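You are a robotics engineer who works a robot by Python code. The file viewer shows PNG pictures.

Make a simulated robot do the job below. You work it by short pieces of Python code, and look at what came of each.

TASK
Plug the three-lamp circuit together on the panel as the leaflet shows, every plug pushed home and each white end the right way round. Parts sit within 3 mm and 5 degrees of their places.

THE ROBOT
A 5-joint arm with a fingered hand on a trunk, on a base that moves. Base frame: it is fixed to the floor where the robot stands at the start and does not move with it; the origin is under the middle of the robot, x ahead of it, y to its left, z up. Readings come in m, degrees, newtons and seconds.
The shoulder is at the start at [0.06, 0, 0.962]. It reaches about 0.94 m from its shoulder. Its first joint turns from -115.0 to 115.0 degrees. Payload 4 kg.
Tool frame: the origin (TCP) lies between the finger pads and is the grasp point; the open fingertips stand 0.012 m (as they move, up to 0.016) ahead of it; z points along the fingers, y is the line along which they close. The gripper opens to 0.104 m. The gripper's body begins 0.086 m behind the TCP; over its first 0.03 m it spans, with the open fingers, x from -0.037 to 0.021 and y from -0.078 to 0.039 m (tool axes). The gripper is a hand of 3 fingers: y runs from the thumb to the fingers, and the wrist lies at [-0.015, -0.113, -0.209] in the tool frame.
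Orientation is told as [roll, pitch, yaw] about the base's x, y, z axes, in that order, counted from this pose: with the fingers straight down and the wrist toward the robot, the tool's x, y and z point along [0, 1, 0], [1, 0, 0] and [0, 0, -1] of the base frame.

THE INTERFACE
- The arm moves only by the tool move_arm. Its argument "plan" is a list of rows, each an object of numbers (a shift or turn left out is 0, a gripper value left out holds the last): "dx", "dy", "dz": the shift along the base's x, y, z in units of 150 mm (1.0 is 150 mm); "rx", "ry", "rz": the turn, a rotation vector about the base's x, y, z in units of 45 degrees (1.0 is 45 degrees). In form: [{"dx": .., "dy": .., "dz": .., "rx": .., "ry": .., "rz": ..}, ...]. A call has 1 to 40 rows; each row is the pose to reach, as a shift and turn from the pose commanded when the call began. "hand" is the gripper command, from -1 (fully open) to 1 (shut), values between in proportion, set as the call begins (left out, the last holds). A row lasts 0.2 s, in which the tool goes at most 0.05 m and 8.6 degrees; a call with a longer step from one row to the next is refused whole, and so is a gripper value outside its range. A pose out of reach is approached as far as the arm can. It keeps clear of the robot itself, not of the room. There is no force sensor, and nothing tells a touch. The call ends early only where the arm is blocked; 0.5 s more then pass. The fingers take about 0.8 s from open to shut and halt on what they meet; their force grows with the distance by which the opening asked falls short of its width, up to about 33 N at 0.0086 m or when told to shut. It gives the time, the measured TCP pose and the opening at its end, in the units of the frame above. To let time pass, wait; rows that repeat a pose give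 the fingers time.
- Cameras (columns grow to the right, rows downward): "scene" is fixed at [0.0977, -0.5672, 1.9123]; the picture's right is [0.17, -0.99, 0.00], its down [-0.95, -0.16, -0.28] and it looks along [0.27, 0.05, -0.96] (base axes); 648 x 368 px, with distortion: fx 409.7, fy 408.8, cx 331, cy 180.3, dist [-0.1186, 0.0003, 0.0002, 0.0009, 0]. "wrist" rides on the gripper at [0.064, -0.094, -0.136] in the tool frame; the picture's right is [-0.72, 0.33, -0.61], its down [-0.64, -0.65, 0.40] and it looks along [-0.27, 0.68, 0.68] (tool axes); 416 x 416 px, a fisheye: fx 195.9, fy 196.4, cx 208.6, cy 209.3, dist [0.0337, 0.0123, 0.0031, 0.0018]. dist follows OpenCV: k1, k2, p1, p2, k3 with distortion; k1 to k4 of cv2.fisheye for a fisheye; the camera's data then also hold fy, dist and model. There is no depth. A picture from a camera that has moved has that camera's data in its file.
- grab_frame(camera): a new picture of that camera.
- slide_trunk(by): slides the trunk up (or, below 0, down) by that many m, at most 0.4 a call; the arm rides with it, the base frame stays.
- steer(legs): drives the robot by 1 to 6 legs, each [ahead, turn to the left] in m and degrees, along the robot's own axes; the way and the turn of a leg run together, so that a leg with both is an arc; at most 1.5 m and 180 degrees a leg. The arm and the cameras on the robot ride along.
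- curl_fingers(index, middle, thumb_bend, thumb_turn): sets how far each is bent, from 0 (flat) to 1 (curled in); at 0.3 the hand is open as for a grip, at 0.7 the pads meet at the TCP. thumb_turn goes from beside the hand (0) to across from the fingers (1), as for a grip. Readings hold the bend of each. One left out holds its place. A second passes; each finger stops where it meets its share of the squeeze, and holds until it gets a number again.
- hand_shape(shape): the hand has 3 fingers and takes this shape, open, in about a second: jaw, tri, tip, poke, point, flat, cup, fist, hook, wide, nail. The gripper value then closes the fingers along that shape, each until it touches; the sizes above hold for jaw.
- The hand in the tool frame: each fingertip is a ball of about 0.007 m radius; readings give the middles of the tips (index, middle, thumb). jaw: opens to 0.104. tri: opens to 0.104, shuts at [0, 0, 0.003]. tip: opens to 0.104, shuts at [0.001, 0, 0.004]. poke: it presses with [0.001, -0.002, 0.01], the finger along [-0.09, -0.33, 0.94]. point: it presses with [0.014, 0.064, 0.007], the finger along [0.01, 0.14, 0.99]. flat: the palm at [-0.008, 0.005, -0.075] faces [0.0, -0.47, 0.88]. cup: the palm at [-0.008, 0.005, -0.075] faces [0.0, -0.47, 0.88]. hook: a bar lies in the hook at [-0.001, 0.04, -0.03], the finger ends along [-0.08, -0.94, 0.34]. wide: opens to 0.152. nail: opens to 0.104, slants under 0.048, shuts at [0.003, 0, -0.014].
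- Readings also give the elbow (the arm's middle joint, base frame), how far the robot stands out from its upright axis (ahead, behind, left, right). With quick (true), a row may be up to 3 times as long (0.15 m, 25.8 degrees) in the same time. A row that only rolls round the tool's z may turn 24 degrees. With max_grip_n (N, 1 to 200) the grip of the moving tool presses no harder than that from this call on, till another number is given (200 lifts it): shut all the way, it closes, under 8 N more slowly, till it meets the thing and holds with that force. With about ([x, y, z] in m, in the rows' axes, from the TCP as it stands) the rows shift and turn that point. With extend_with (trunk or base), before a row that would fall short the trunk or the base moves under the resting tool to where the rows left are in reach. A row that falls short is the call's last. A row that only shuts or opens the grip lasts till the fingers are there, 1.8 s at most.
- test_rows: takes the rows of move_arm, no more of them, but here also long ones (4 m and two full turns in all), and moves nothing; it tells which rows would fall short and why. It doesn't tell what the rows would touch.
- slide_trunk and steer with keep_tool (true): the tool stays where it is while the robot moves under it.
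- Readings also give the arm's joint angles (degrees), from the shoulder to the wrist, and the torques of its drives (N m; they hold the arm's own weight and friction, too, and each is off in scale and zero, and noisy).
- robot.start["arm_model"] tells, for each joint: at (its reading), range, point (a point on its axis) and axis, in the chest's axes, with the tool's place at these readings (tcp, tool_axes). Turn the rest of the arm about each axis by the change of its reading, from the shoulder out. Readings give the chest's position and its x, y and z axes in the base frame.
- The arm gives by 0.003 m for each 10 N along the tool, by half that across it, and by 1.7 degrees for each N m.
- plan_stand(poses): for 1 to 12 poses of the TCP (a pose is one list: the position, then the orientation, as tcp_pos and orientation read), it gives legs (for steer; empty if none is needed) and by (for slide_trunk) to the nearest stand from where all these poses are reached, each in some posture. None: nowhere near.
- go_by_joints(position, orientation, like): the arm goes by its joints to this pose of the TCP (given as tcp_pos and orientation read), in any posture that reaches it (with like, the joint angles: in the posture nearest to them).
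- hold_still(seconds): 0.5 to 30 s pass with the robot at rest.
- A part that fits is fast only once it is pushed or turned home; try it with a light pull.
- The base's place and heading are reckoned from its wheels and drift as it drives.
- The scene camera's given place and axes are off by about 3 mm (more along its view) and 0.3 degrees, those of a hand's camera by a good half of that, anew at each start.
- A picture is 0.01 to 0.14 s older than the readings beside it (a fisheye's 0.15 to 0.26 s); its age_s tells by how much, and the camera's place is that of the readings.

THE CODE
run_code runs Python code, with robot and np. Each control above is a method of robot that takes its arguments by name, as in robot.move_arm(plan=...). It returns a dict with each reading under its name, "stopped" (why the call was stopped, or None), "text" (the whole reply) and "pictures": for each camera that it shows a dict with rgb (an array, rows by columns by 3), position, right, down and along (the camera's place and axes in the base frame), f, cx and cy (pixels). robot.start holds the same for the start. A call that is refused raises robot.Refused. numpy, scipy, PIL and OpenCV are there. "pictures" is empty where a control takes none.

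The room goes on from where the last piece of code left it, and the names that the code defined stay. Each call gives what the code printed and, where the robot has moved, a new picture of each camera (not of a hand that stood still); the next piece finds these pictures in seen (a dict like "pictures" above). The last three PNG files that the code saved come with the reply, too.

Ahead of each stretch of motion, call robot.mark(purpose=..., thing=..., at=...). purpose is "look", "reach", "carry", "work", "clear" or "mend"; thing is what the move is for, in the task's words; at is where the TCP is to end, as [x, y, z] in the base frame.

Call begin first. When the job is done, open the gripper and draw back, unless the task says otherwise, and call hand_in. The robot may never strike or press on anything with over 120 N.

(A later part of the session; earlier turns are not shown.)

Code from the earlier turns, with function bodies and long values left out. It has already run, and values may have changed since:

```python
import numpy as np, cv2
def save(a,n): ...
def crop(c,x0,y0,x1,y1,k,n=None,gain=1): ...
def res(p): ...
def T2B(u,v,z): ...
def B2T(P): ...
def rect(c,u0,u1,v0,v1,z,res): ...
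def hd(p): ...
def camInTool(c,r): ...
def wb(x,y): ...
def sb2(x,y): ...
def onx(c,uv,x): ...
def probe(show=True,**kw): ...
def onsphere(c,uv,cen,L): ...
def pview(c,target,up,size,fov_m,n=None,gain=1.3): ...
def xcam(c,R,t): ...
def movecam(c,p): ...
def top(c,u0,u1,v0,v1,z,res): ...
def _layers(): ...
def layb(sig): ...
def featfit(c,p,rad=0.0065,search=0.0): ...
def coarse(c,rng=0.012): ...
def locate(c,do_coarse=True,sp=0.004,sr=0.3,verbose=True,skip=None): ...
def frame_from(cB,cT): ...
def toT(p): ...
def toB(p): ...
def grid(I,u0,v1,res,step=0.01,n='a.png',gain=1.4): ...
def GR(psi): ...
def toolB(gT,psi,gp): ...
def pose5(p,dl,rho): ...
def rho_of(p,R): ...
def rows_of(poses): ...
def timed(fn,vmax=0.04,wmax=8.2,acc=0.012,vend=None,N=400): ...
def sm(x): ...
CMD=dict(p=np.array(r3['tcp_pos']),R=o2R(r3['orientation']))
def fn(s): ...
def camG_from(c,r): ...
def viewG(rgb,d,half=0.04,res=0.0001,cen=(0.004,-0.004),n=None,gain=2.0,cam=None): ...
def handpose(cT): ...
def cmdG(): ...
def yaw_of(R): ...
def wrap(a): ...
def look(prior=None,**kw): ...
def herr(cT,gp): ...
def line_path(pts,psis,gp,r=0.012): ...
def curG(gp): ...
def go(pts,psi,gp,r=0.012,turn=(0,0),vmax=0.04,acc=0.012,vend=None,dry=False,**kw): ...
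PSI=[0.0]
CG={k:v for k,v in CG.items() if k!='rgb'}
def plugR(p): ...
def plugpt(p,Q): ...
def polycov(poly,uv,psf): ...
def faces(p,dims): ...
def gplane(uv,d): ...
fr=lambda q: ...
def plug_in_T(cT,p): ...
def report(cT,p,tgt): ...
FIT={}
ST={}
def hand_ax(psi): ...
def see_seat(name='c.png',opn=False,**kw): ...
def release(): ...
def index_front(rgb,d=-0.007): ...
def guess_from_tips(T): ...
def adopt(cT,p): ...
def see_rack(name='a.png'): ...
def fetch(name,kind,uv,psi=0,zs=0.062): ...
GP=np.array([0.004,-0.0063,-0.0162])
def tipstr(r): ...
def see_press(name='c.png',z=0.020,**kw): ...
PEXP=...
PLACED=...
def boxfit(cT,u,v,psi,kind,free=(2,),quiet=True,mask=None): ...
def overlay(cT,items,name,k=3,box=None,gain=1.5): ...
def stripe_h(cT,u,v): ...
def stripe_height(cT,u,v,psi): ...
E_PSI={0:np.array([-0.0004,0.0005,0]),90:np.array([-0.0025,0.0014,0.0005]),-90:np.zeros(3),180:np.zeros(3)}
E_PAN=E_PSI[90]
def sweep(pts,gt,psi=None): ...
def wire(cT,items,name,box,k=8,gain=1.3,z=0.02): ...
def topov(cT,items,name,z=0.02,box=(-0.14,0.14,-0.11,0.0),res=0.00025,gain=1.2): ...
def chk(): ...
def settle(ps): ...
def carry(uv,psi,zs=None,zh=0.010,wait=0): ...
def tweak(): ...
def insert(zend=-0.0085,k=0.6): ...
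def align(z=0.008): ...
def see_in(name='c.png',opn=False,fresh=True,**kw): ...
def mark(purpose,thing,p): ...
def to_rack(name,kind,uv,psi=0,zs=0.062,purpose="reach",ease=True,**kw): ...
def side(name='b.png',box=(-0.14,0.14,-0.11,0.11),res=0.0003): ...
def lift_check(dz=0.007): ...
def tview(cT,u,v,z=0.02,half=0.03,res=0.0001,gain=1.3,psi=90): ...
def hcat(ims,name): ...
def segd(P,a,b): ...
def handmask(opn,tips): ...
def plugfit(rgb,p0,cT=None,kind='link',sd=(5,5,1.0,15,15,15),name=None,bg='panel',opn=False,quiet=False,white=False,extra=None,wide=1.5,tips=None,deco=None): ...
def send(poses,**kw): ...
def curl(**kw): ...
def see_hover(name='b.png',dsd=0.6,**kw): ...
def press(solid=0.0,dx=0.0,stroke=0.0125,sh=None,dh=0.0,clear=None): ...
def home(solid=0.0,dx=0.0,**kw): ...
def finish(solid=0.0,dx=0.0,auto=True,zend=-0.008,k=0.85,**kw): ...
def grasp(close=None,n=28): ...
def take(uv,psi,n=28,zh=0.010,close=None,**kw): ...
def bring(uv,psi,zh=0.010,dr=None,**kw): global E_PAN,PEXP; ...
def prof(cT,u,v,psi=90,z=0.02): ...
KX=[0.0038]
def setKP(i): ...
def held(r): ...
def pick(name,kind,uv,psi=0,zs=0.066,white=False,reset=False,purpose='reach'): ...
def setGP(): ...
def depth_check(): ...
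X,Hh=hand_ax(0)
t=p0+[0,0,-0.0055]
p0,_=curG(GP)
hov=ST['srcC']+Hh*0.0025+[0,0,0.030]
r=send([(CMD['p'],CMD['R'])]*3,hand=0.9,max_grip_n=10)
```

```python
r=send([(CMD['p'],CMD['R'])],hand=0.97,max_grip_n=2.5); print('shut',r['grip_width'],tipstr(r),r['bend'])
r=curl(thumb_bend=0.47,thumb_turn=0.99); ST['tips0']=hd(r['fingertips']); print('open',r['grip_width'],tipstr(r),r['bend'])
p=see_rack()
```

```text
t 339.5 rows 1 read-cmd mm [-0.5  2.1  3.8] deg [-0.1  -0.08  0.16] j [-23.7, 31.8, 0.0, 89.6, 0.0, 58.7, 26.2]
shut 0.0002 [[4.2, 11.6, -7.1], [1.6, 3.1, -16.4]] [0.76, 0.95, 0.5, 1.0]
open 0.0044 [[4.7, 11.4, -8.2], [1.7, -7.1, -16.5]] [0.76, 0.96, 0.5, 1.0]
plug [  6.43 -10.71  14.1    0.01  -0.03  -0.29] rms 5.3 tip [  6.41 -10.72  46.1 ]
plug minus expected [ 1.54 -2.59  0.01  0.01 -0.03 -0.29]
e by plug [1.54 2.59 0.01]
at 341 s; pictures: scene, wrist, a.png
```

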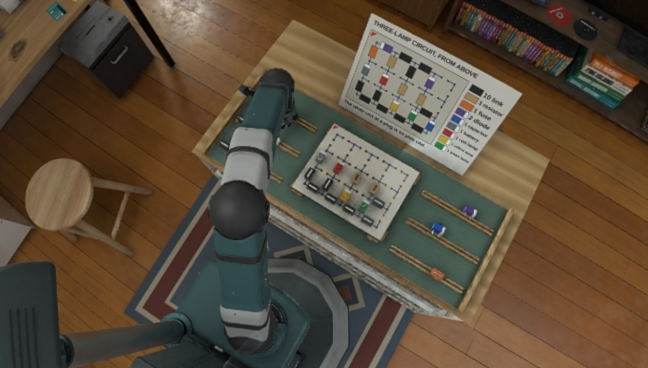

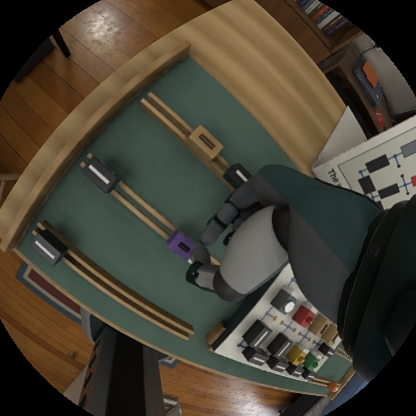

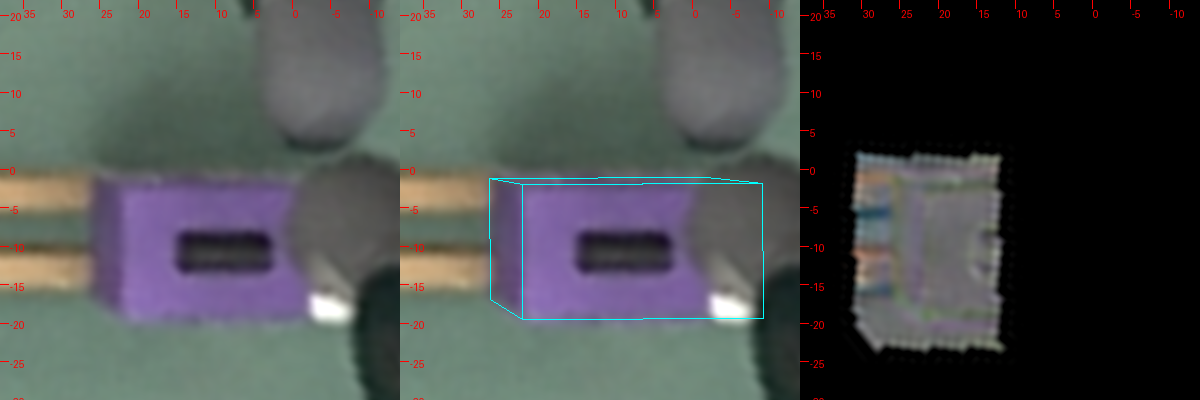

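```python
ST['mend']=False; ST['srcC'][1]+=0.0008
def grasp(close=None,n=16,hp=None):
    i=ST['tips0'][0]; setGP(); t=ST['srcC']-[0,0,0.0001]; X,Hh=hand_ax(ST['psi0'])
    if ST['tips0'][2][1]>-0.027:
        p0,_=curG(GP); q=t+Hh*0.001+[0,0,0.017]; k=4 if ST['tips0'][2][1]>-0.015 else 3
        r=send([toolB(p0+(q-p0)*s,PSI[0],GP) for s in sm(np.arange(1,k+2)/(k+1))],max_grip_n=25); print('part',r['grip_width'],tipstr(r),r['bend'])
        ST['tips0']=hd(r['fingertips'])
        if ST['tips0'][2][1]>-0.026: print('thumb not open'); return None
        setGP(); i=ST['tips0'][0]
        if not(0.0098<i[1]<0.014 and -0.0125<i[2]<-0.0055): print('index out of range'); return None
    gap=GP[1]-(max(i[1]-0.0168,-0.0046) if hp is None else hp)
    if close is None: close=float(np.clip(0.657+(i[1]-0.0113)*5,0.655,0.67))
    s=np.clip((i[1]-ST['tips0'][2][1]-0.0345)/0.005,0.1,1)
    ps=go([t+Hh*0.0015*s+[0,0,0.014],t+Hh*0.001*s+[0,0,0.0012],t+Hh*gap],PSI[0],GP,r=[0.008,0.002],vend=lambda rem,m:0.003+0.7*rem,dry=True)
    r=send(ps,max_grip_n=n); print('down',r['grip_width'],tipstr(r),r['bend'])
    r=curl(thumb_bend=close); print('grip %.3f'%close,r['grip_width'],tipstr(r),r['bend'],r['joint torques'])
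    if r['grip_width']>0.020:
        r=robot.hold_still(seconds=0.5); print('grip+',r['grip_width'],tipstr(r),r['bend'])
    return r
def held(r):
    T=hd(r['fingertips'])*1e3; i=T[0]; d=np.linalg.norm(i-ST['tips0'][0]*1e3); di=i[2]-ST['pl'][2]; dt=T[2][2]-ST['pl'][2]
    ok=0.015<r['grip_width']<0.0184 and d>2.5 and 3.5<di<12.3 and dt>3 and FIT['rms']<10.5 and i[1]<17
    print('index pushed %.1f mm, index %.1f thumb %.1f below top'%(d,di,dt),'held',ok); return ok
r=grasp()
if r is not None:
    r=lift_check(); held(r)
```

```text
t 342.2 rows 5 read-cmd mm [-0.2  0.8  2.4] deg [-0.1  -0.08  0.16] j [-24.1, 32.6, 0.0, 90.7, 0.0, 56.8, 26.5]
part 0.0288 [[4.7, 11.4, -8.2], [2.1, -29.8, -19.6]] [0.76, 0.96, 0.39, 1.0]
t 343.3 rows 4 read-cmd mm [-1.6  0.4  3.2] deg [-0.1  -0.08  0.16] j [-24.2, 33.5, 0.0, 92.1, 0.0, 54.4, 26.7]
down 0.0288 [[4.7, 11.4, -8.2], [1.7, -29.9, -21.1]] [0.76, 0.96, 0.41, 1.0]
grip 0.658 0.0175 [[3.6, 12.4, -7.0], [1.8, -19.6, -9.2]] [0.75, 0.96, 0.65, 1.0] [0.37, -15.62, -0.27, -5.09, -0.06, -0.78, 0.1]
t 345.5 rows 3 read-cmd mm [-1.8  2.3  2.4] deg [-0.    0.08 -0.06] j [-24.3, 32.9, 0.0, 91.9, 0.0, 55.2, 26.8]
lift 0.0168 [[2.1, 14.4, -4.3], [0.6, -16.9, -7.8]] [0.74, 0.96, 0.64, 1.0]
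plug [  4.59  -2.24 -12.34   2.73  -0.47   0.57] rms 5.0 tip [ 4.33 -3.77 19.62]
index pushed 5.5 mm, index 8.0 thumb 4.5 below top held True
at 345 s; pictures: scene, wrist, c.png
```

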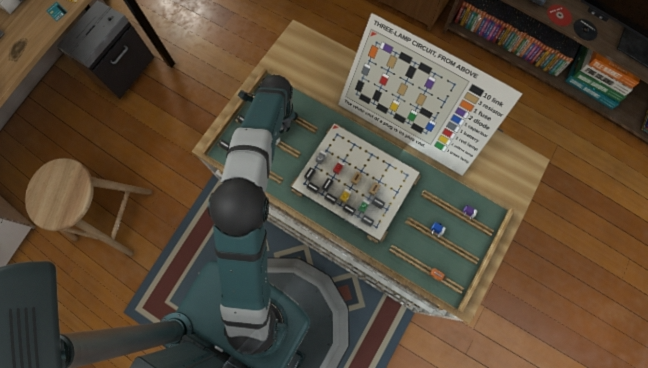

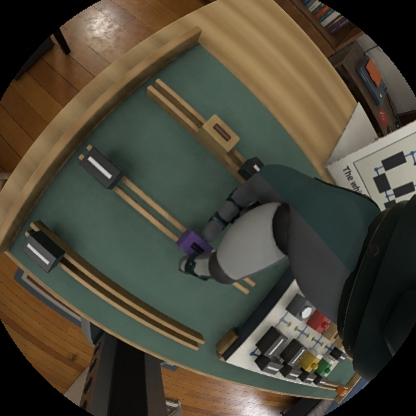

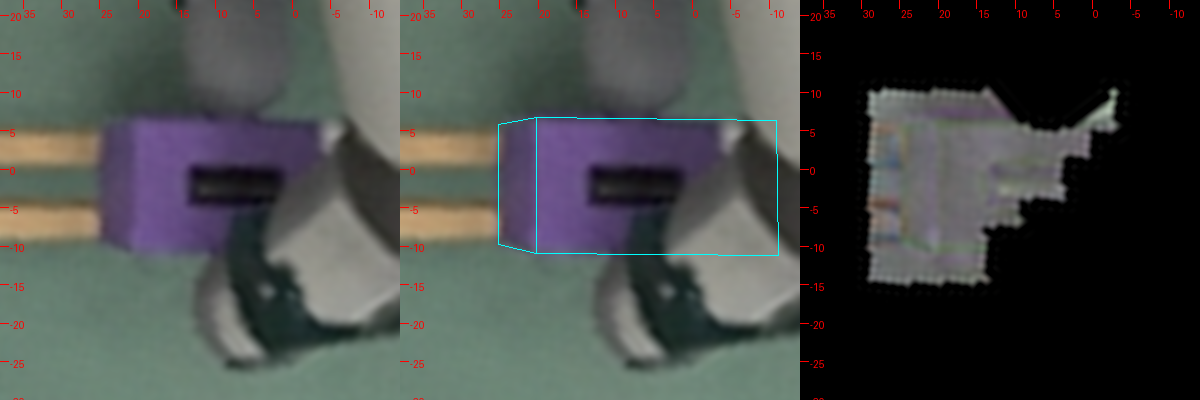

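```python
ok=bring((57,57),90,zh=0.011,dr=3)
```

```text
t 349.2 rows 18 read-cmd mm [-1.   1.4  4.3] deg [ 0.16  0.   -0.02] j [5.0, 30.6, 0.0, 90.0, 0.0, 59.2, -92.8]
carry 0.0153 [[2.9, 14.4, -2.9], [-2.1, -14.0, -8.0]] [-0.31, -19.0, -0.16, -5.82, -0.06, 0.03, 0.1]
locate n 38 med px 0.09 dpos mm [-2.1  2.3 -0. ] drot [ 0.14 -0.06 -0.05] sd [0.19 0.28 0.07]
guess [  4.9   0.9 -11.8   6.9  -1.    0.3]
plug [  3.14  -0.51 -11.5   13.47  -1.54  -3.66] rms 4.7 tip [ 2.05 -7.93 19.61]
top [-3.98  2.67 42.62] tip [ 3.47  3.87 11.52] yaw 93.95 tilt [13.5  2.2]
e [-1.81  2.76  0.14] dyaw -3.95
hover ok True
at 349 s; pictures: scene, wrist, b.png
```

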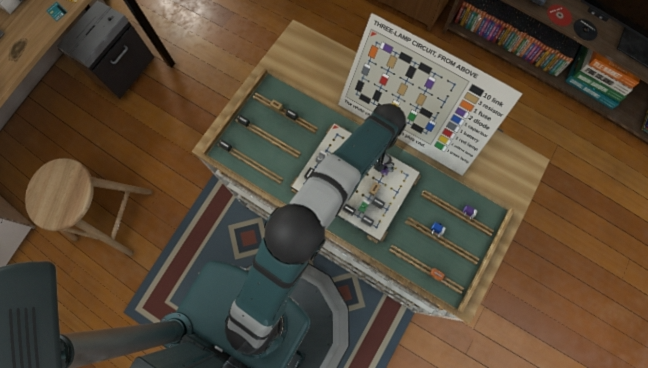

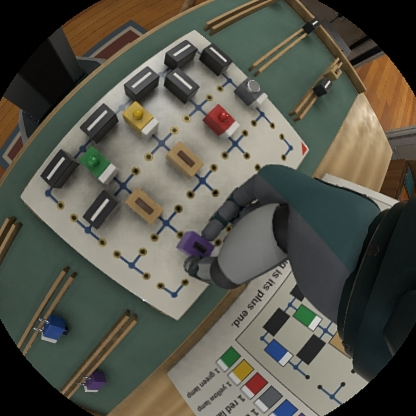

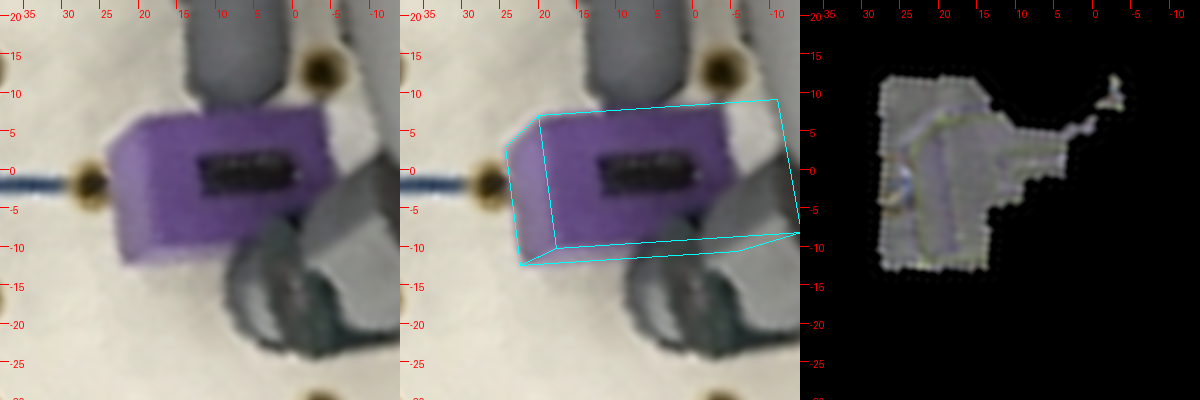

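```python
finish(solid=0.002,k=1.0,stroke=0.014,dx=0.0005)
```

```text
t 351.4 rows 10 read-cmd mm [-2.7  1.8  6. ] deg [0.33 0.08 0.15] j [5.4, 31.8, 0.0, 91.1, 0.0, 56.8, -89.3]
insert 0.0166 [[4.1, 14.5, -6.0], [0.8, -17.0, -9.4]] dtq [ 1.8  3.  -0.1  1.1  0.   0.3  0. ]
locate n 37 med px 0.08 dpos mm [-4.3  1.8  1.5] drot [ 0.26 -0.1  -0.05] sd [0.16 0.23 0.07]
plug [  3.22  -2.13 -12.99   1.5   -0.93  -3.05] rms 5.5 tip [ 2.68 -2.95 18.99]
top [-0.55 -0.84 26.28] tip [ 0.36 -0.21 -5.7 ] yaw 89.39 tilt [1.6 1.1]
hand e [-3.96  2.57  1.82] [ 0.26 -0.1  -0.05]
pins in True
open 0.031 [[3.7, 12.0, -8.5], [0.4, -31.0, -20.1]]
t 354.8 rows 12 read-cmd mm [-0.7  1.7 10.4] deg [ 0.48 -0.   -0.14] j [7.3, 31.7, 0.0, 90.2, 0.0, 57.7, -94.8]
press [[6.5, 9.2, -17.1], [0.4, -31.0, -20.1]] dtq [ 0.7  8.2 -0.2  4.4  0.   0.2 -0. ]
locate n 39 med px 0.09 dpos mm [-3.4  0.5  0.7] drot [ 0.54 -0.15 -0.08] sd [0.17 0.25 0.09]
plug [ 6.72 16.47 -0.66 -1.46  1.2  -0.7 ] rms 6.4 tip [ 7.4  17.29 31.32]
top [ 0.19 -0.36 20.99] tip [ -0.54  -0.74 -11.  ] yaw 90.63 tilt [-1.3 -0.7]
hand e [-2.9  3.1  5.2] [ 0.54 -0.15 -0.08] KP [-8.   0.7 13.2] top z by parallax 18.7
at 355 s; pictures: scene, wrist, a.png, c.png
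```

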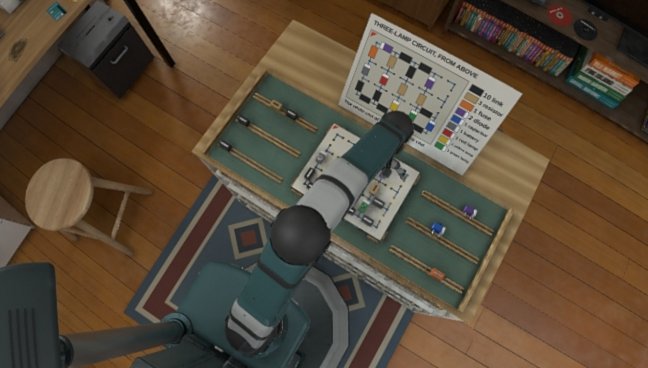

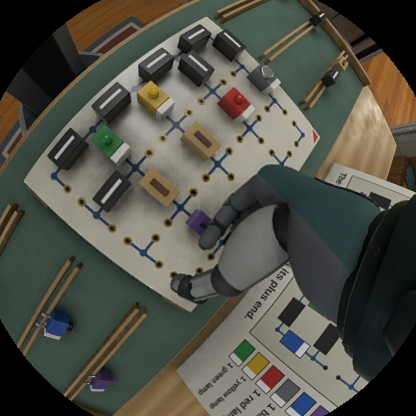

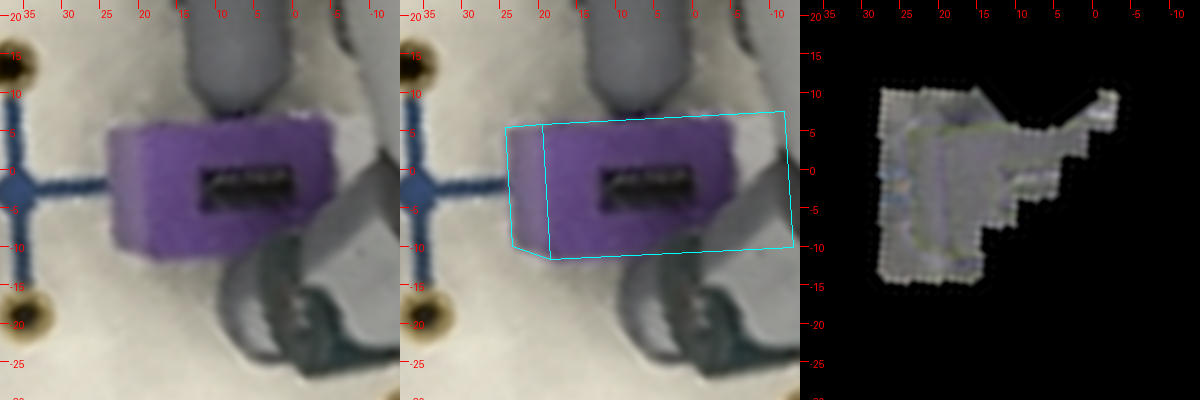

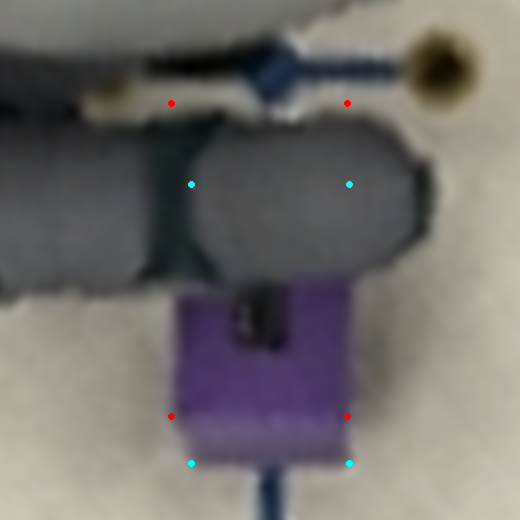

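```python
PLACED.append(('diode',57,57,90))
def pick(name,kind,uv,psi=0,zs=0.066,white=False,reset=False,purpose='reach'):
    if reset:
        GP[1],GP[2]=-0.0063,-0.016
        r=to_rack(name,kind,uv,psi,zs=zs,ease=False,hand=0.9,max_grip_n=10,purpose=purpose)
        r=send([(CMD['p'],CMD['R'])],hand=0.97,max_grip_n=2.5); print('shut',r['grip_width'],tipstr(r),r['bend'])
        r=curl(thumb_bend=0.47,thumb_turn=0.99); ST['tips0']=hd(r['fingertips']); print('open',r['grip_width'],tipstr(r),r['bend'])
    else: r=to_rack(name,kind,uv,psi,zs=zs,purpose=purpose)
    ST['white']=white
    p=see_rack()
    ok=FIT['rms']<10.5 and np.linalg.norm((ST['src']-ST['srcC'])[:2])<0.005
    i=ST['tips0'][0]*1e3; okf=10.0<i[1]<13.4 and -12<i[2]<-6.3
    print('rack ok',ok,'fingers ok',okf)
    return ok and okf
ok=pick('link','link',(-259,70))
cs=side(box=(-0.14,0.14,-0.03,0.11),res=0.00025)
if ok:
    r=grasp()
    if r is not None: r=lift_check(); ok=held(r)
```

```text
t 358.5 rows 18 read-cmd mm [0.  0.6 4.3] deg [-0.1  -0.08 -0.24] j [-20.0, 46.3, 0.0, 64.5, 0.0, 69.3, 22.8]
tips 0.0288 [[3.1, 10.2, -9.1], [0.4, -31.0, -20.1]]
plug [  4.26 -10.57  14.77   0.01   0.39  -0.22] rms 4.3 tip [  4.48 -10.58  46.77]
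plug minus expected [ 0.26 -1.79  0.14  0.01  0.39 -0.22]
e by plug [0.26 1.79 0.14]
rack ok True fingers ok True
locate n 30 med px 0.08 dpos mm [ 0.3  2.2 -0.2] drot [-0.14 -0.16 -0.23] sd [0.25 0.4  0.45]
t 359.8 rows 5 read-cmd mm [0.8 1.4 3.6] deg [-0.1  0.  -0.2] j [-20.2, 47.2, 0.0, 68.3, 0.0, 64.6, 22.9]
down 0.028 [[3.1, 10.2, -9.1], [0.8, -30.5, -18.8]] [0.77, 0.96, 0.4, 1.0]
grip 0.655 0.0178 [[4.1, 12.7, -6.9], [1.2, -19.8, -9.0]] [0.75, 0.96, 0.65, 1.0] [1.03, -18.67, -0.26, -5.61, -0.04, -0.81, 0.11]
t 362.1 rows 3 read-cmd mm [-1.2  1.2  4. ] deg [ 0.   0.  -0.2] j [-20.3, 46.5, 0.0, 68.3, 0.0, 65.3, 23.1]
lift 0.017 [[2.8, 14.3, -5.5], [0.3, -16.9, -8.6]] [0.75, 0.96, 0.62, 1.0]
plug [  4.72  -1.65 -13.17   5.06  -0.51   2.15] rms 4.8 tip [ 4.49 -4.48 18.7 ]
index pushed 5.4 mm, index 7.7 thumb 4.6 below top held True
at 362 s; pictures: scene, wrist, a.png, b.png, c.png
```

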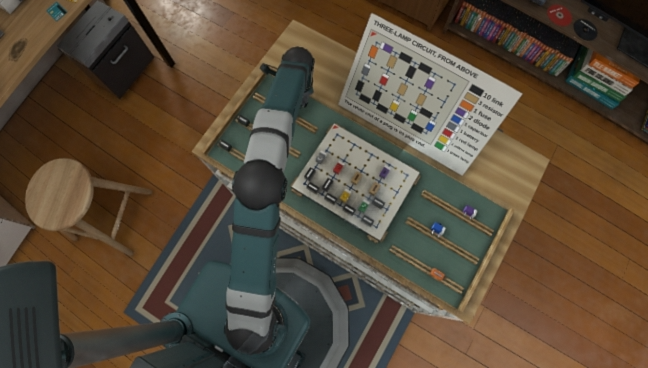

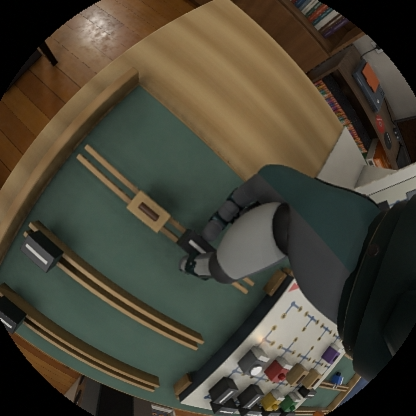

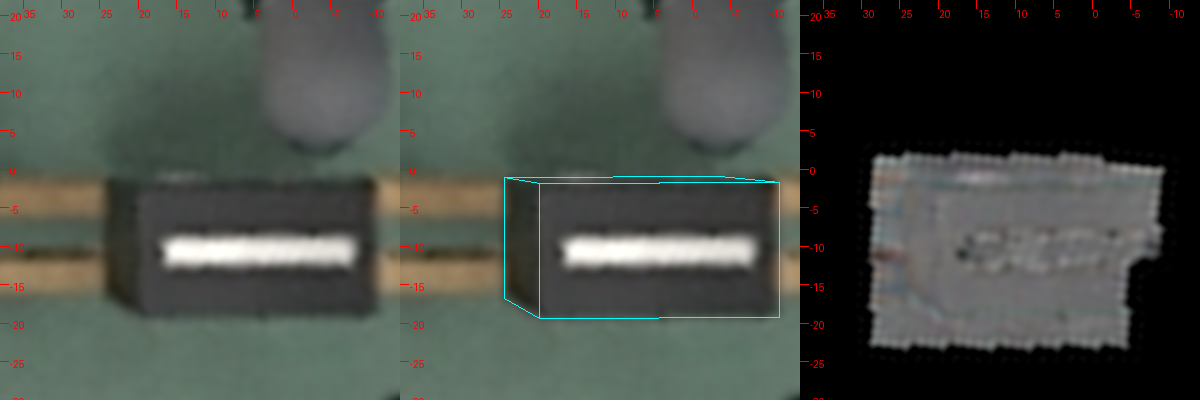

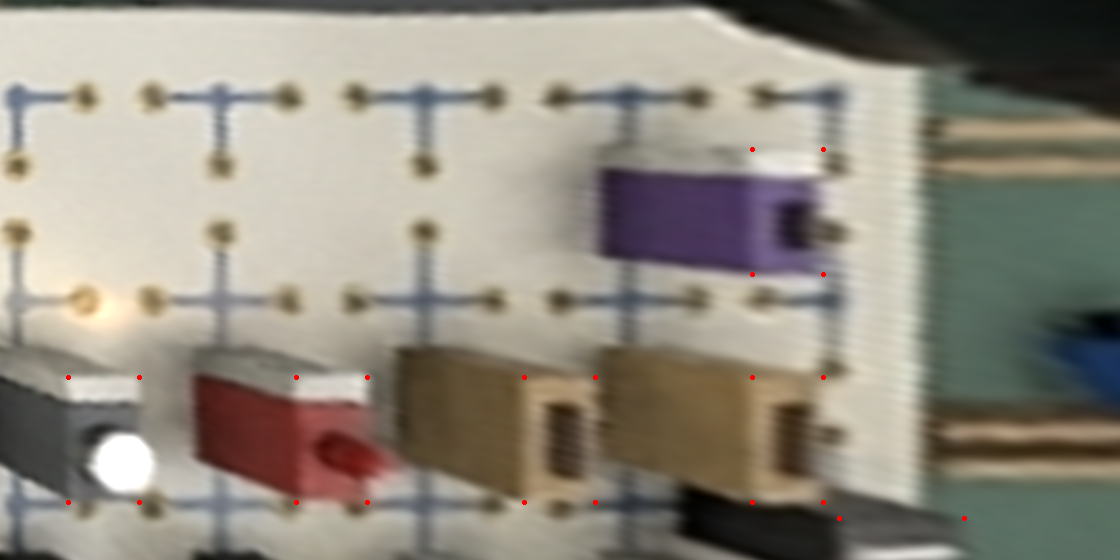

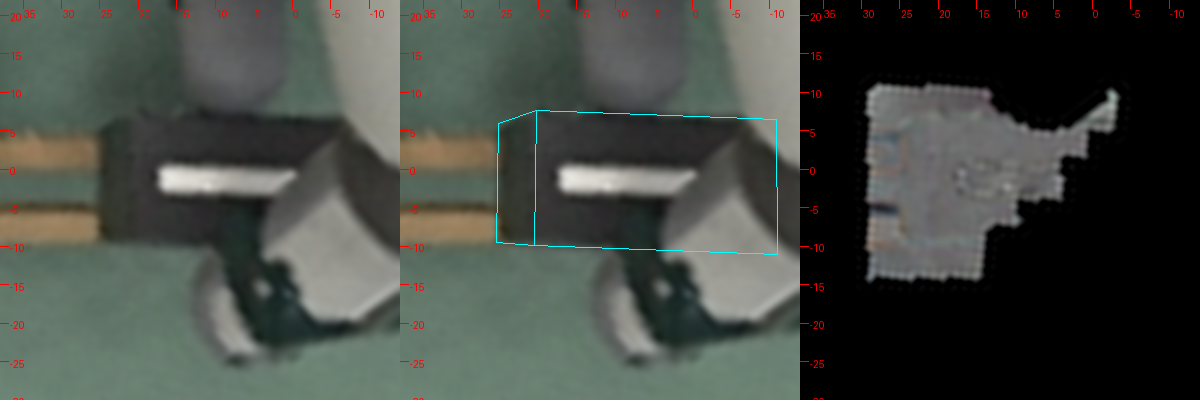

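```python
E_PSI[90]=np.array([-0.0018,0.0026,0.0])
ok=bring((0,57),90,zh=0.011,dr=5)
```

```text
t 365.8 rows 18 read-cmd mm [-1.6  1.1  2.5] deg [ 0.08  0.1  -0.02] j [-1.5, 30.8, 0.0, 90.0, 0.0, 59.2, -87.2]
carry 0.0149 [[3.4, 15.5, -1.7], [1.3, -14.3, -7.4]] [-0.07, -19.03, -0.13, -6.05, -0.01, 0.09, 0.07]
locate n 34 med px 0.09 dpos mm [-2.4  3.4 -0.8] drot [ 0.03 -0.04 -0.13] sd [0.2  0.28 0.08]
guess [  5.    1.4 -12.7   8.4  -1.    1.1]
plug [  3.81   0.59 -12.04  15.89  -1.61   0.05] rms 5.9 tip [ 2.93 -8.17 18.73]
top [-7.62  2.03 41.13] tip [ 1.14  3.1  10.37] yaw 91.11 tilt [15.9  1.9]
e [-2.14  3.49 -0.73] dyaw -1.11
hover ok False
at 366 s; pictures: scene, wrist, b.png
```

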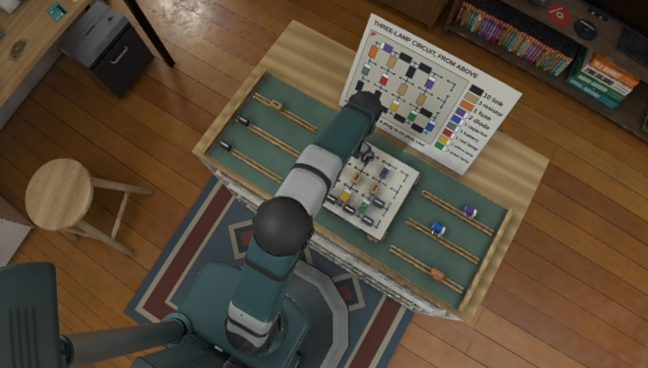

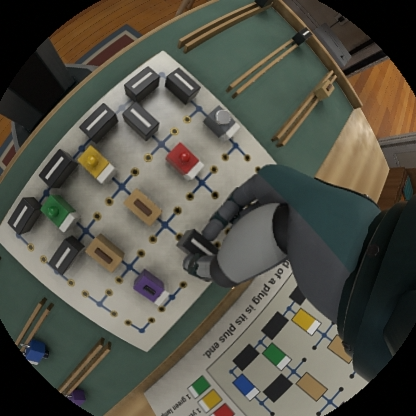

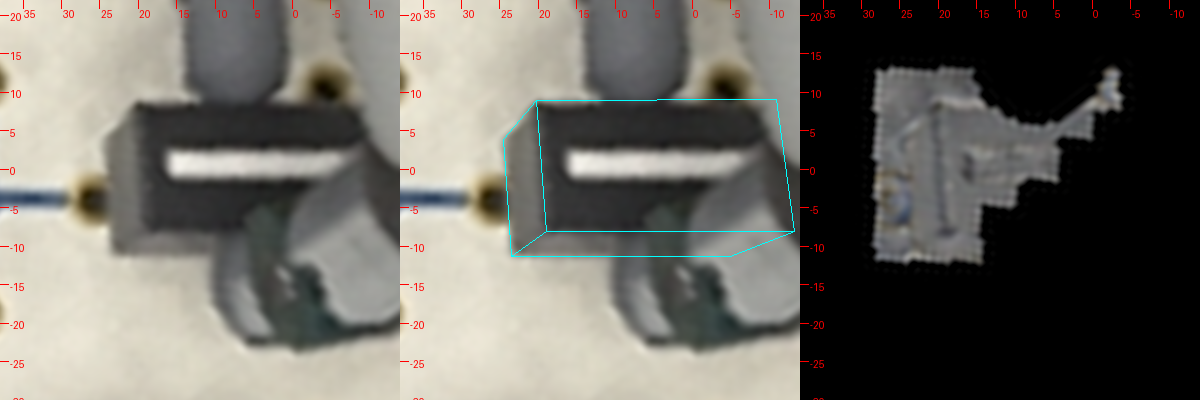

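```python
finish(solid=0.0,k=0.95,stroke=0.0135,zend=-0.0085)
```

```text
t 367.9 rows 9 read-cmd mm [-3.8  0.5  4.8] deg [0.   0.   0.22] j [-0.9, 31.6, 0.0, 91.7, 0.0, 56.6, -86.9]
insert 0.0162 [[3.9, 14.8, -6.0], [2.9, -16.5, -8.7]] dtq [ 3.4  2.5 -0.2  1.7 -0.   0.3 -0. ]
locate n 31 med px 0.09 dpos mm [-5.3  1.8  0.9] drot [ 0.18 -0.03  0.15] sd [0.18 0.28 0.07]
plug [  4.6   -2.07 -15.01   1.79  -3.44   1.07] rms 5.4 tip [ 2.69 -3.09 16.91]
top [-1.03 -2.36 27.11] tip [-0.01 -0.34 -4.81] yaw 89.26 tilt [1.8 3.6]
hand e [-5.4   2.48  1.15] [ 0.18 -0.03  0.15]
pins in True
open 0.0308 [[4.3, 13.2, -7.9], [2.5, -31.7, -20.4]]
t 371.3 rows 12 read-cmd mm [-1.3  1.9 10.4] deg [ 0.32 -0.1   0.24] j [1.3, 31.8, 0.0, 90.3, 0.0, 57.7, -89.0]
press [[6.2, 9.2, -16.6], [0.7, -30.3, -19.4]] dtq [ 0.1  8.5 -0.2  5.1 -0.   0.2  0. ]
locate n 34 med px 0.07 dpos mm [-3.   1.8  0.5] drot [ 0.22 -0.04  0.17] sd [0.17 0.26 0.06]
plug [ 6.65 18.55  2.27  2.07  1.77  0.83] rms 6.5 tip [ 7.64 17.4  34.23]
top [-0.7   0.89 16.47] tip [  0.47   0.02 -15.5 ] yaw 89.34 tilt [ 2.1 -1.6]
hand e [-3.   3.4  4.7] [ 0.22 -0.04  0.17] KP [-7.6  1.2 11.2] top z by parallax 18.4
at 371 s; pictures: scene, wrist, a.png, c.png
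```

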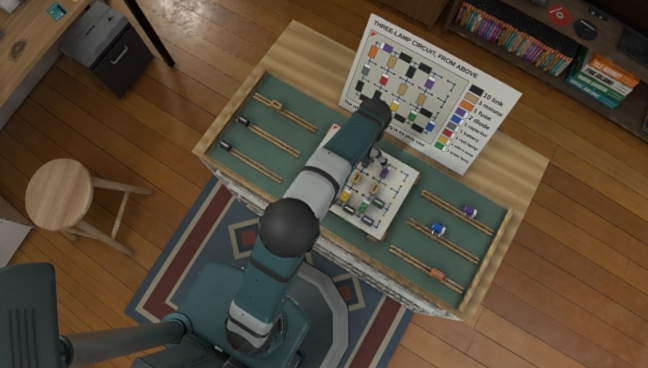

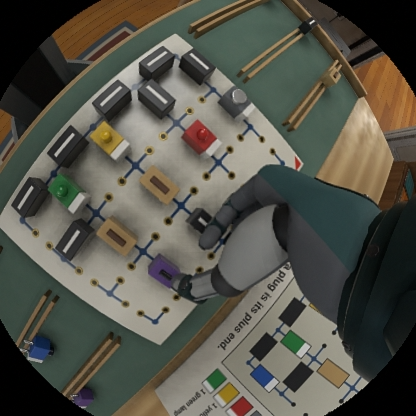

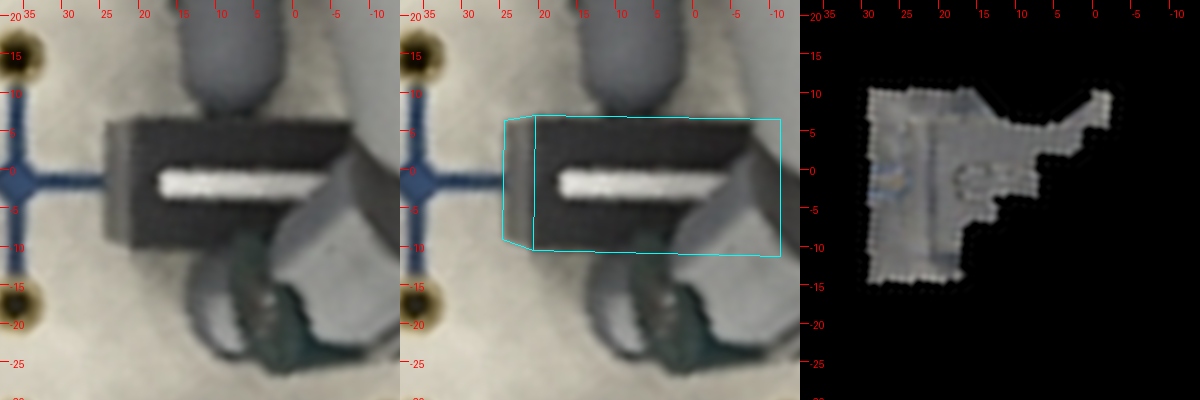

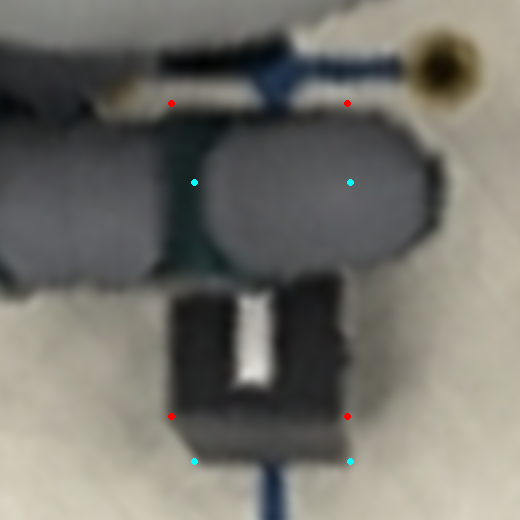

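```python
PLACED.append(('link',0,57,90))
ok=pick('resistor','res',(-313,70))
if ok:
    r=grasp(close=0.651)
    if r is not None: r=lift_check(); ok=held(r)
```

```text
t 375.1 rows 18 read-cmd mm [-0.9  0.8  3.9] deg [0.2 0.  0.2] j [-24.5, 51.3, 0.0, 55.7, 0.0, 72.8, 26.9]
tips 0.0288 [[3.9, 11.7, -9.1], [0.7, -30.3, -19.4]]
plug [  3.66 -12.5   13.56   0.11  -0.14  -0.12] rms 6.0 tip [  3.59 -12.56  45.56]
plug minus expected [-0.34 -2.52 -0.17  0.11 -0.14 -0.12]
e by plug [-0.34  2.52 -0.17]
rack ok True fingers ok True
t 376.4 rows 4 read-cmd mm [0.8 1.3 4.1] deg [0.2 0.  0.2] j [-24.7, 51.2, 0.0, 60.8, 0.0, 67.8, 27.1]
down 0.0288 [[3.9, 11.7, -9.1], [0.7, -30.3, -19.4]] [0.76, 0.96, 0.4, 1.0]
grip 0.651 0.0178 [[4.4, 13.0, -6.4], [1.5, -19.3, -8.1]] [0.75, 0.96, 0.64, 1.0] [0.82, -19.35, -0.3, -5.7, -0.06, -0.74, 0.1]
t 378.6 rows 3 read-cmd mm [-0.4  1.1  4. ] deg [0.2 0.  0.2] j [-24.8, 50.6, 0.0, 60.7, 0.0, 68.4, 27.2]
lift 0.017 [[3.0, 14.5, -2.8], [1.0, -16.1, -6.6]] [0.74, 0.96, 0.68, 1.0]
plug [  5.89  -1.59 -13.14   2.52  -0.63   0.47] rms 5.9 tip [ 5.55 -2.99 18.83]
index pushed 6.9 mm, index 10.3 thumb 6.5 below top held True
at 379 s; pictures: scene, wrist, a.png, c.png
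```

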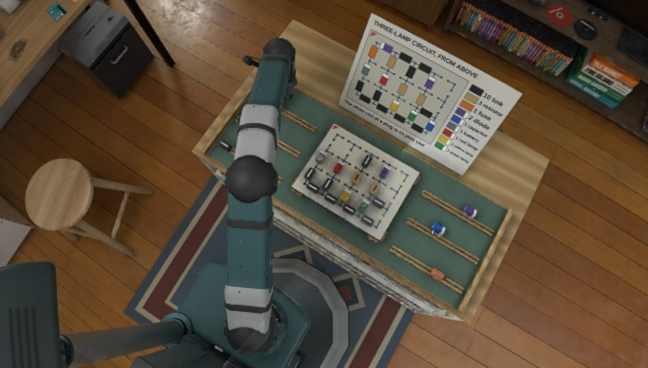

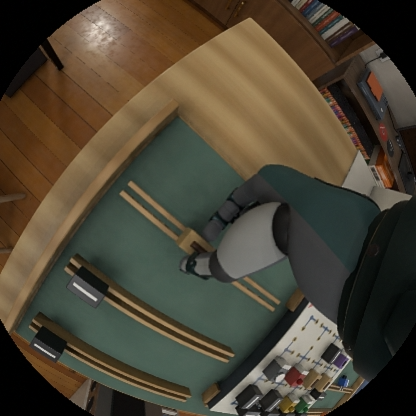

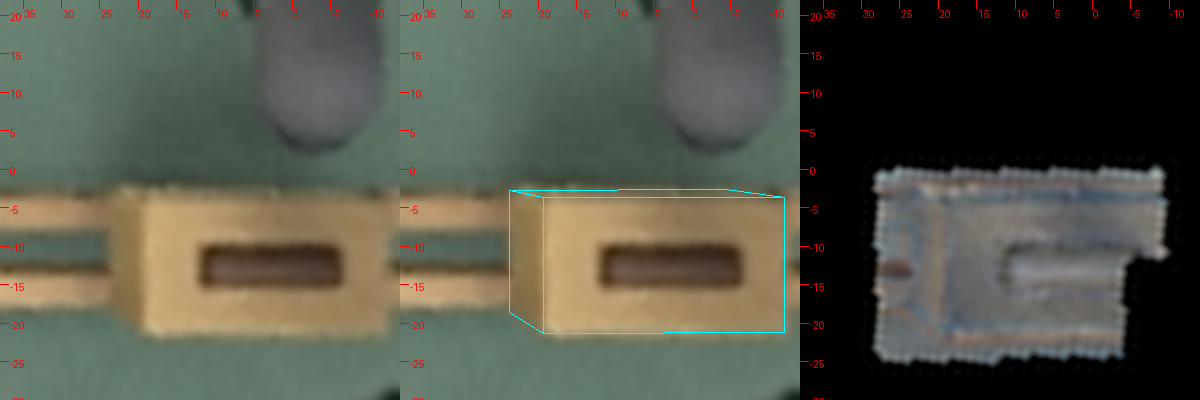

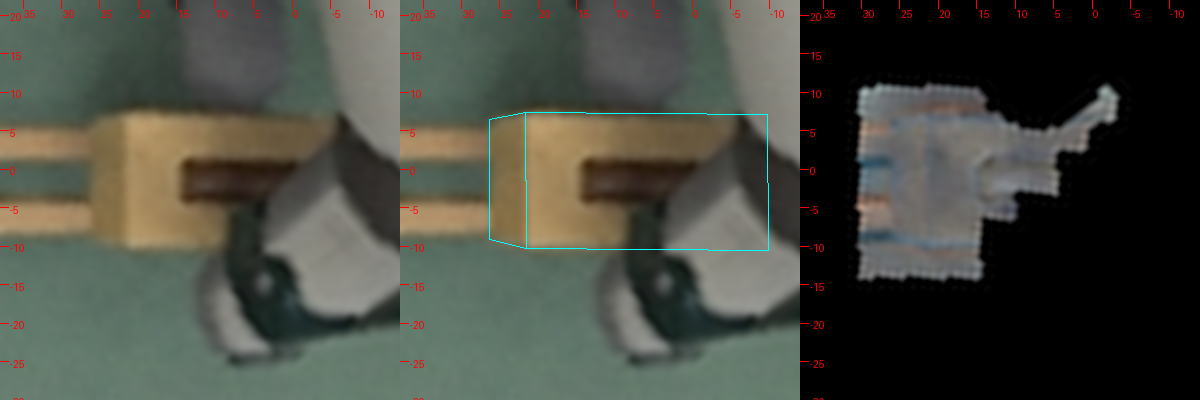

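```python
def bring(uv,psi,zh=0.010,dr=None,**kw):
    global PEXP,E_PAN
    E_PAN=E_PSI[psi]; pl=ST['pl']; dr=(4 if pl[3]>4 else 1.5) if dr is None else dr
    ST['dexp']=pl[2]+0.6; PEXP=np.array([pl[0]-0.3,pl[1]+1.2,ST['dexp'],pl[3]+dr,pl[4]*0.7-0.8,0.3*pl[5]])
    r=carry(uv,psi,zh=zh,**kw); p=see_hover()
    ok=FIT['rms']<8 and abs(p[3])<17 and abs(p[5])<10 and r['grip_width']>0.0142 and ST['ch']['nf']>=10
    print('hover ok',ok); return ok
ok=bring((-57,57),90,zh=0.011,dr=7)
```

```text
t 382.4 rows 18 read-cmd mm [-0.4  0.9  4.4] deg [-0.08 -0.    0.  ] j [-7.3, 31.9, 0.0, 88.0, 0.0, 60.2, -80.2]
carry 0.0156 [[2.7, 15.4, -1.7], [2.7, -14.6, -4.2]] [0.0, -19.22, -0.36, -6.06, -0.06, 0.09, 0.08]
locate n 35 med px 0.07 dpos mm [-1.1  3.9 -0.6] drot [-0.14 -0.02 -0.11] sd [0.18 0.25 0.14]
guess [  6.2   0.6 -12.5   4.2  -1.    0.2]
plug [  7.58  -0.08 -12.24  11.54  -4.1    3.75] rms 4.0 tip [ 5.52 -6.54 19.04]
top [-4.77 -1.77 41.51] tip [ 1.7   0.22 10.23] yaw 86.28 tilt [11.7  3.6]
e [-0.96  3.42 -0.75] dyaw 3.72
hover ok True
at 382 s; pictures: scene, wrist, b.png
```

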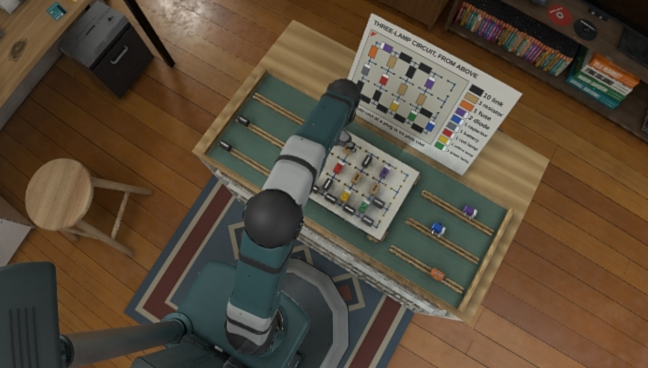

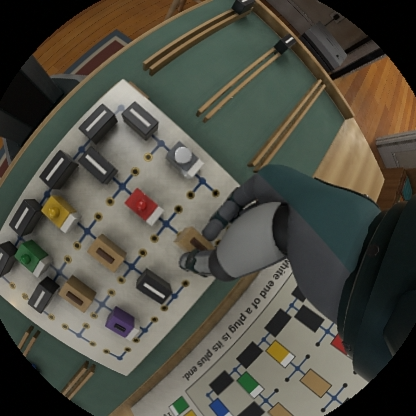

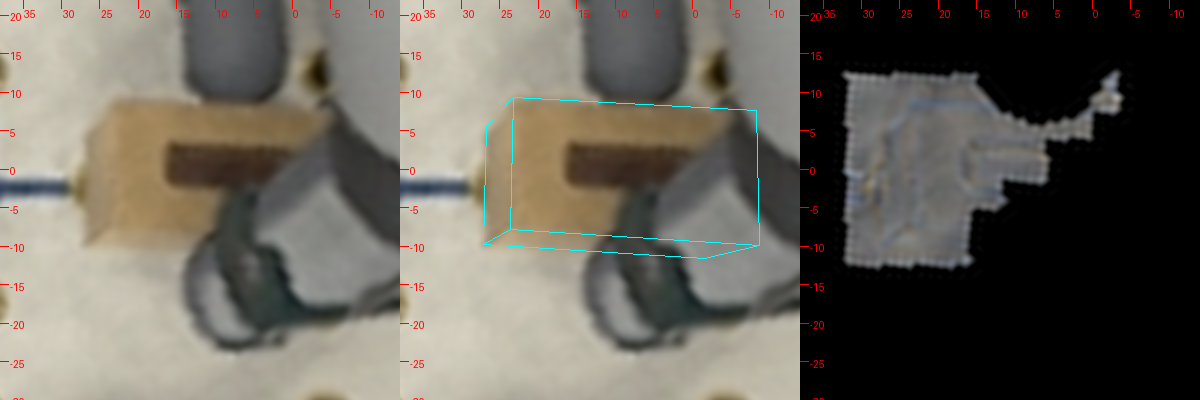

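```python
def tweak(): pass
finish(solid=0.002,k=0.95,stroke=0.014,zend=-0.0085)
```

```text
t 384.5 rows 9 read-cmd mm [-1.6  0.4  6.8] deg [ 0.01 -0.1  -0.36] j [-7.1, 33.0, 0.0, 89.3, 0.0, 57.7, -83.8]
insert 0.0172 [[4.6, 14.7, -6.4], [-2.2, -17.0, -9.9]] dtq [ 2.8  2.9  0.1  1.   0.   0.2 -0.3]
locate n 32 med px 0.06 dpos mm [-4.1  2.4  0.9] drot [-0.03 -0.03 -0.39] sd [0.17 0.26 0.11]
plug [  3.47  -2.92 -14.25   1.45   4.24   2.28] rms 5.1 tip [ 5.85 -3.68 17.65]
top [-0.42  2.91 26.4 ] tip [ 0.5   0.56 -5.5 ] yaw 91.18 tilt [ 1.7 -4.2]
hand e [-3.64  2.2   0.86] [-0.03 -0.03 -0.39]
pins in True
open 0.0206 [[4.6, 14.7, -6.4], [8.7, -19.6, -10.7]]
t 388.1 rows 13 read-cmd mm [-1.6  1.5  9.1] deg [ 0.4 -0.1  0.1] j [-4.9, 32.3, 0.0, 88.9, 0.0, 58.5, -82.6]
press [[5.2, 11.9, -13.2], [1.9, -31.6, -20.2]] dtq [ 0.9  9.8  0.   4.1  0.  -0.8 -0.1]
locate n 34 med px 0.07 dpos mm [-3.2  0.8  1.3] drot [ 0.25  0.02 -0.01] sd [0.19 0.29 0.1 ]
plug [ 6.49 17.64  4.24  1.41  0.84  0.16] rms 6.6 tip [ 6.96 16.85 36.23]
top [-0.45  0.8  17.62] tip [  0.32   0.46 -14.37] yaw 89.83 tilt [ 1.4 -0.6]
hand e [-3.3  2.5  5.5] [ 0.25  0.02 -0.01] KP [-9.3  0.7 13.5] top z by parallax 20.3
at 388 s; pictures: scene, wrist, a.png, c.png
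```

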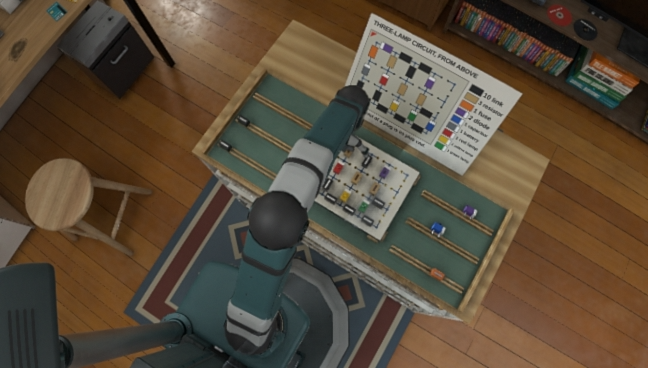

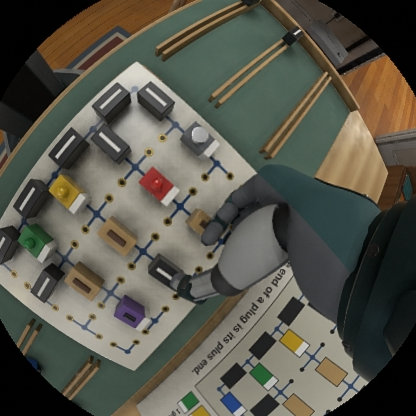

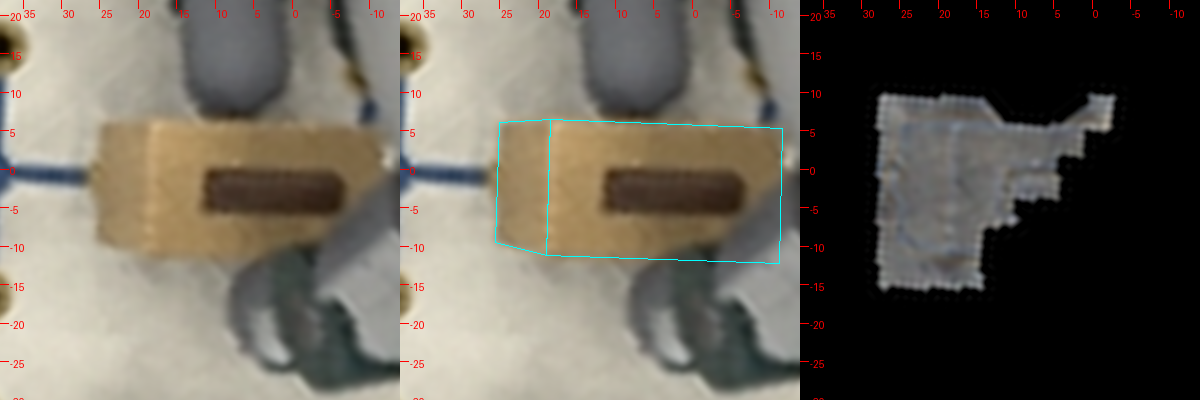

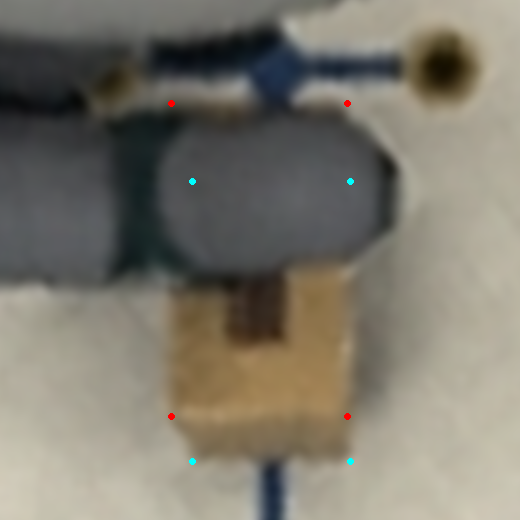

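```python
PLACED.append(('res',-57,57,90))
ok=pick('fuse','fuse',(313,-110),reset=True)
viewG(ST['Wr']['rgb'],ST['pr'][2]*1e-3,half=0.026,res=0.00007,cen=(0.006,-0.008),n='c.png',gain=1.4)
R,t=cmdG(); C_FUSE=xcam(dict(CG,rgb=ST['Wr']['rgb']),R.T,-R.T@t) if ST['cr'] is None else ST['cr']
```

```text
t 391.7 rows 16 read-cmd mm [-0.   0.1  2.8] deg [-0.1   0.16  0.08] j [43.5, 28.8, 0.0, 94.5, 0.0, 56.8, -41.1]
tips 0.0053 [[4.4, 15.4, -4.6], [2.0, 0.0, -17.6]]
t 392.6 rows 1 read-cmd mm [-0.3  0.2  3.1] deg [0.  0.  0.3] j [43.5, 28.7, 0.0, 94.6, 0.0, 56.7, -41.1]
shut 0.0001 [[3.8, 12.9, -8.1], [1.2, 4.1, -17.3]] [0.76, 0.95, 0.5, 1.0]
open 0.0042 [[4.3, 12.3, -8.7], [1.8, -6.4, -15.4]] [0.76, 0.96, 0.5, 1.0]
locate n 13 med px 0.10 dpos mm [-0.   0.1 -0.5] drot [0.01 0.03 0.23] sd [0.48 0.49 0.49]
e by panel [-0.05  0.32 -0.52]
plug [ 4.38 -9.09 13.46 -0.18  0.1   0.23] rms 7.3 tip [ 4.43 -8.99 45.46]
plug minus expected [ 0.43  0.04 -0.02 -0.19  0.12  0.  ]
e by plug [ 0.38  0.29 -0.54]
rack ok True fingers ok True
at 394 s; pictures: scene, wrist, a.png, c.png
```

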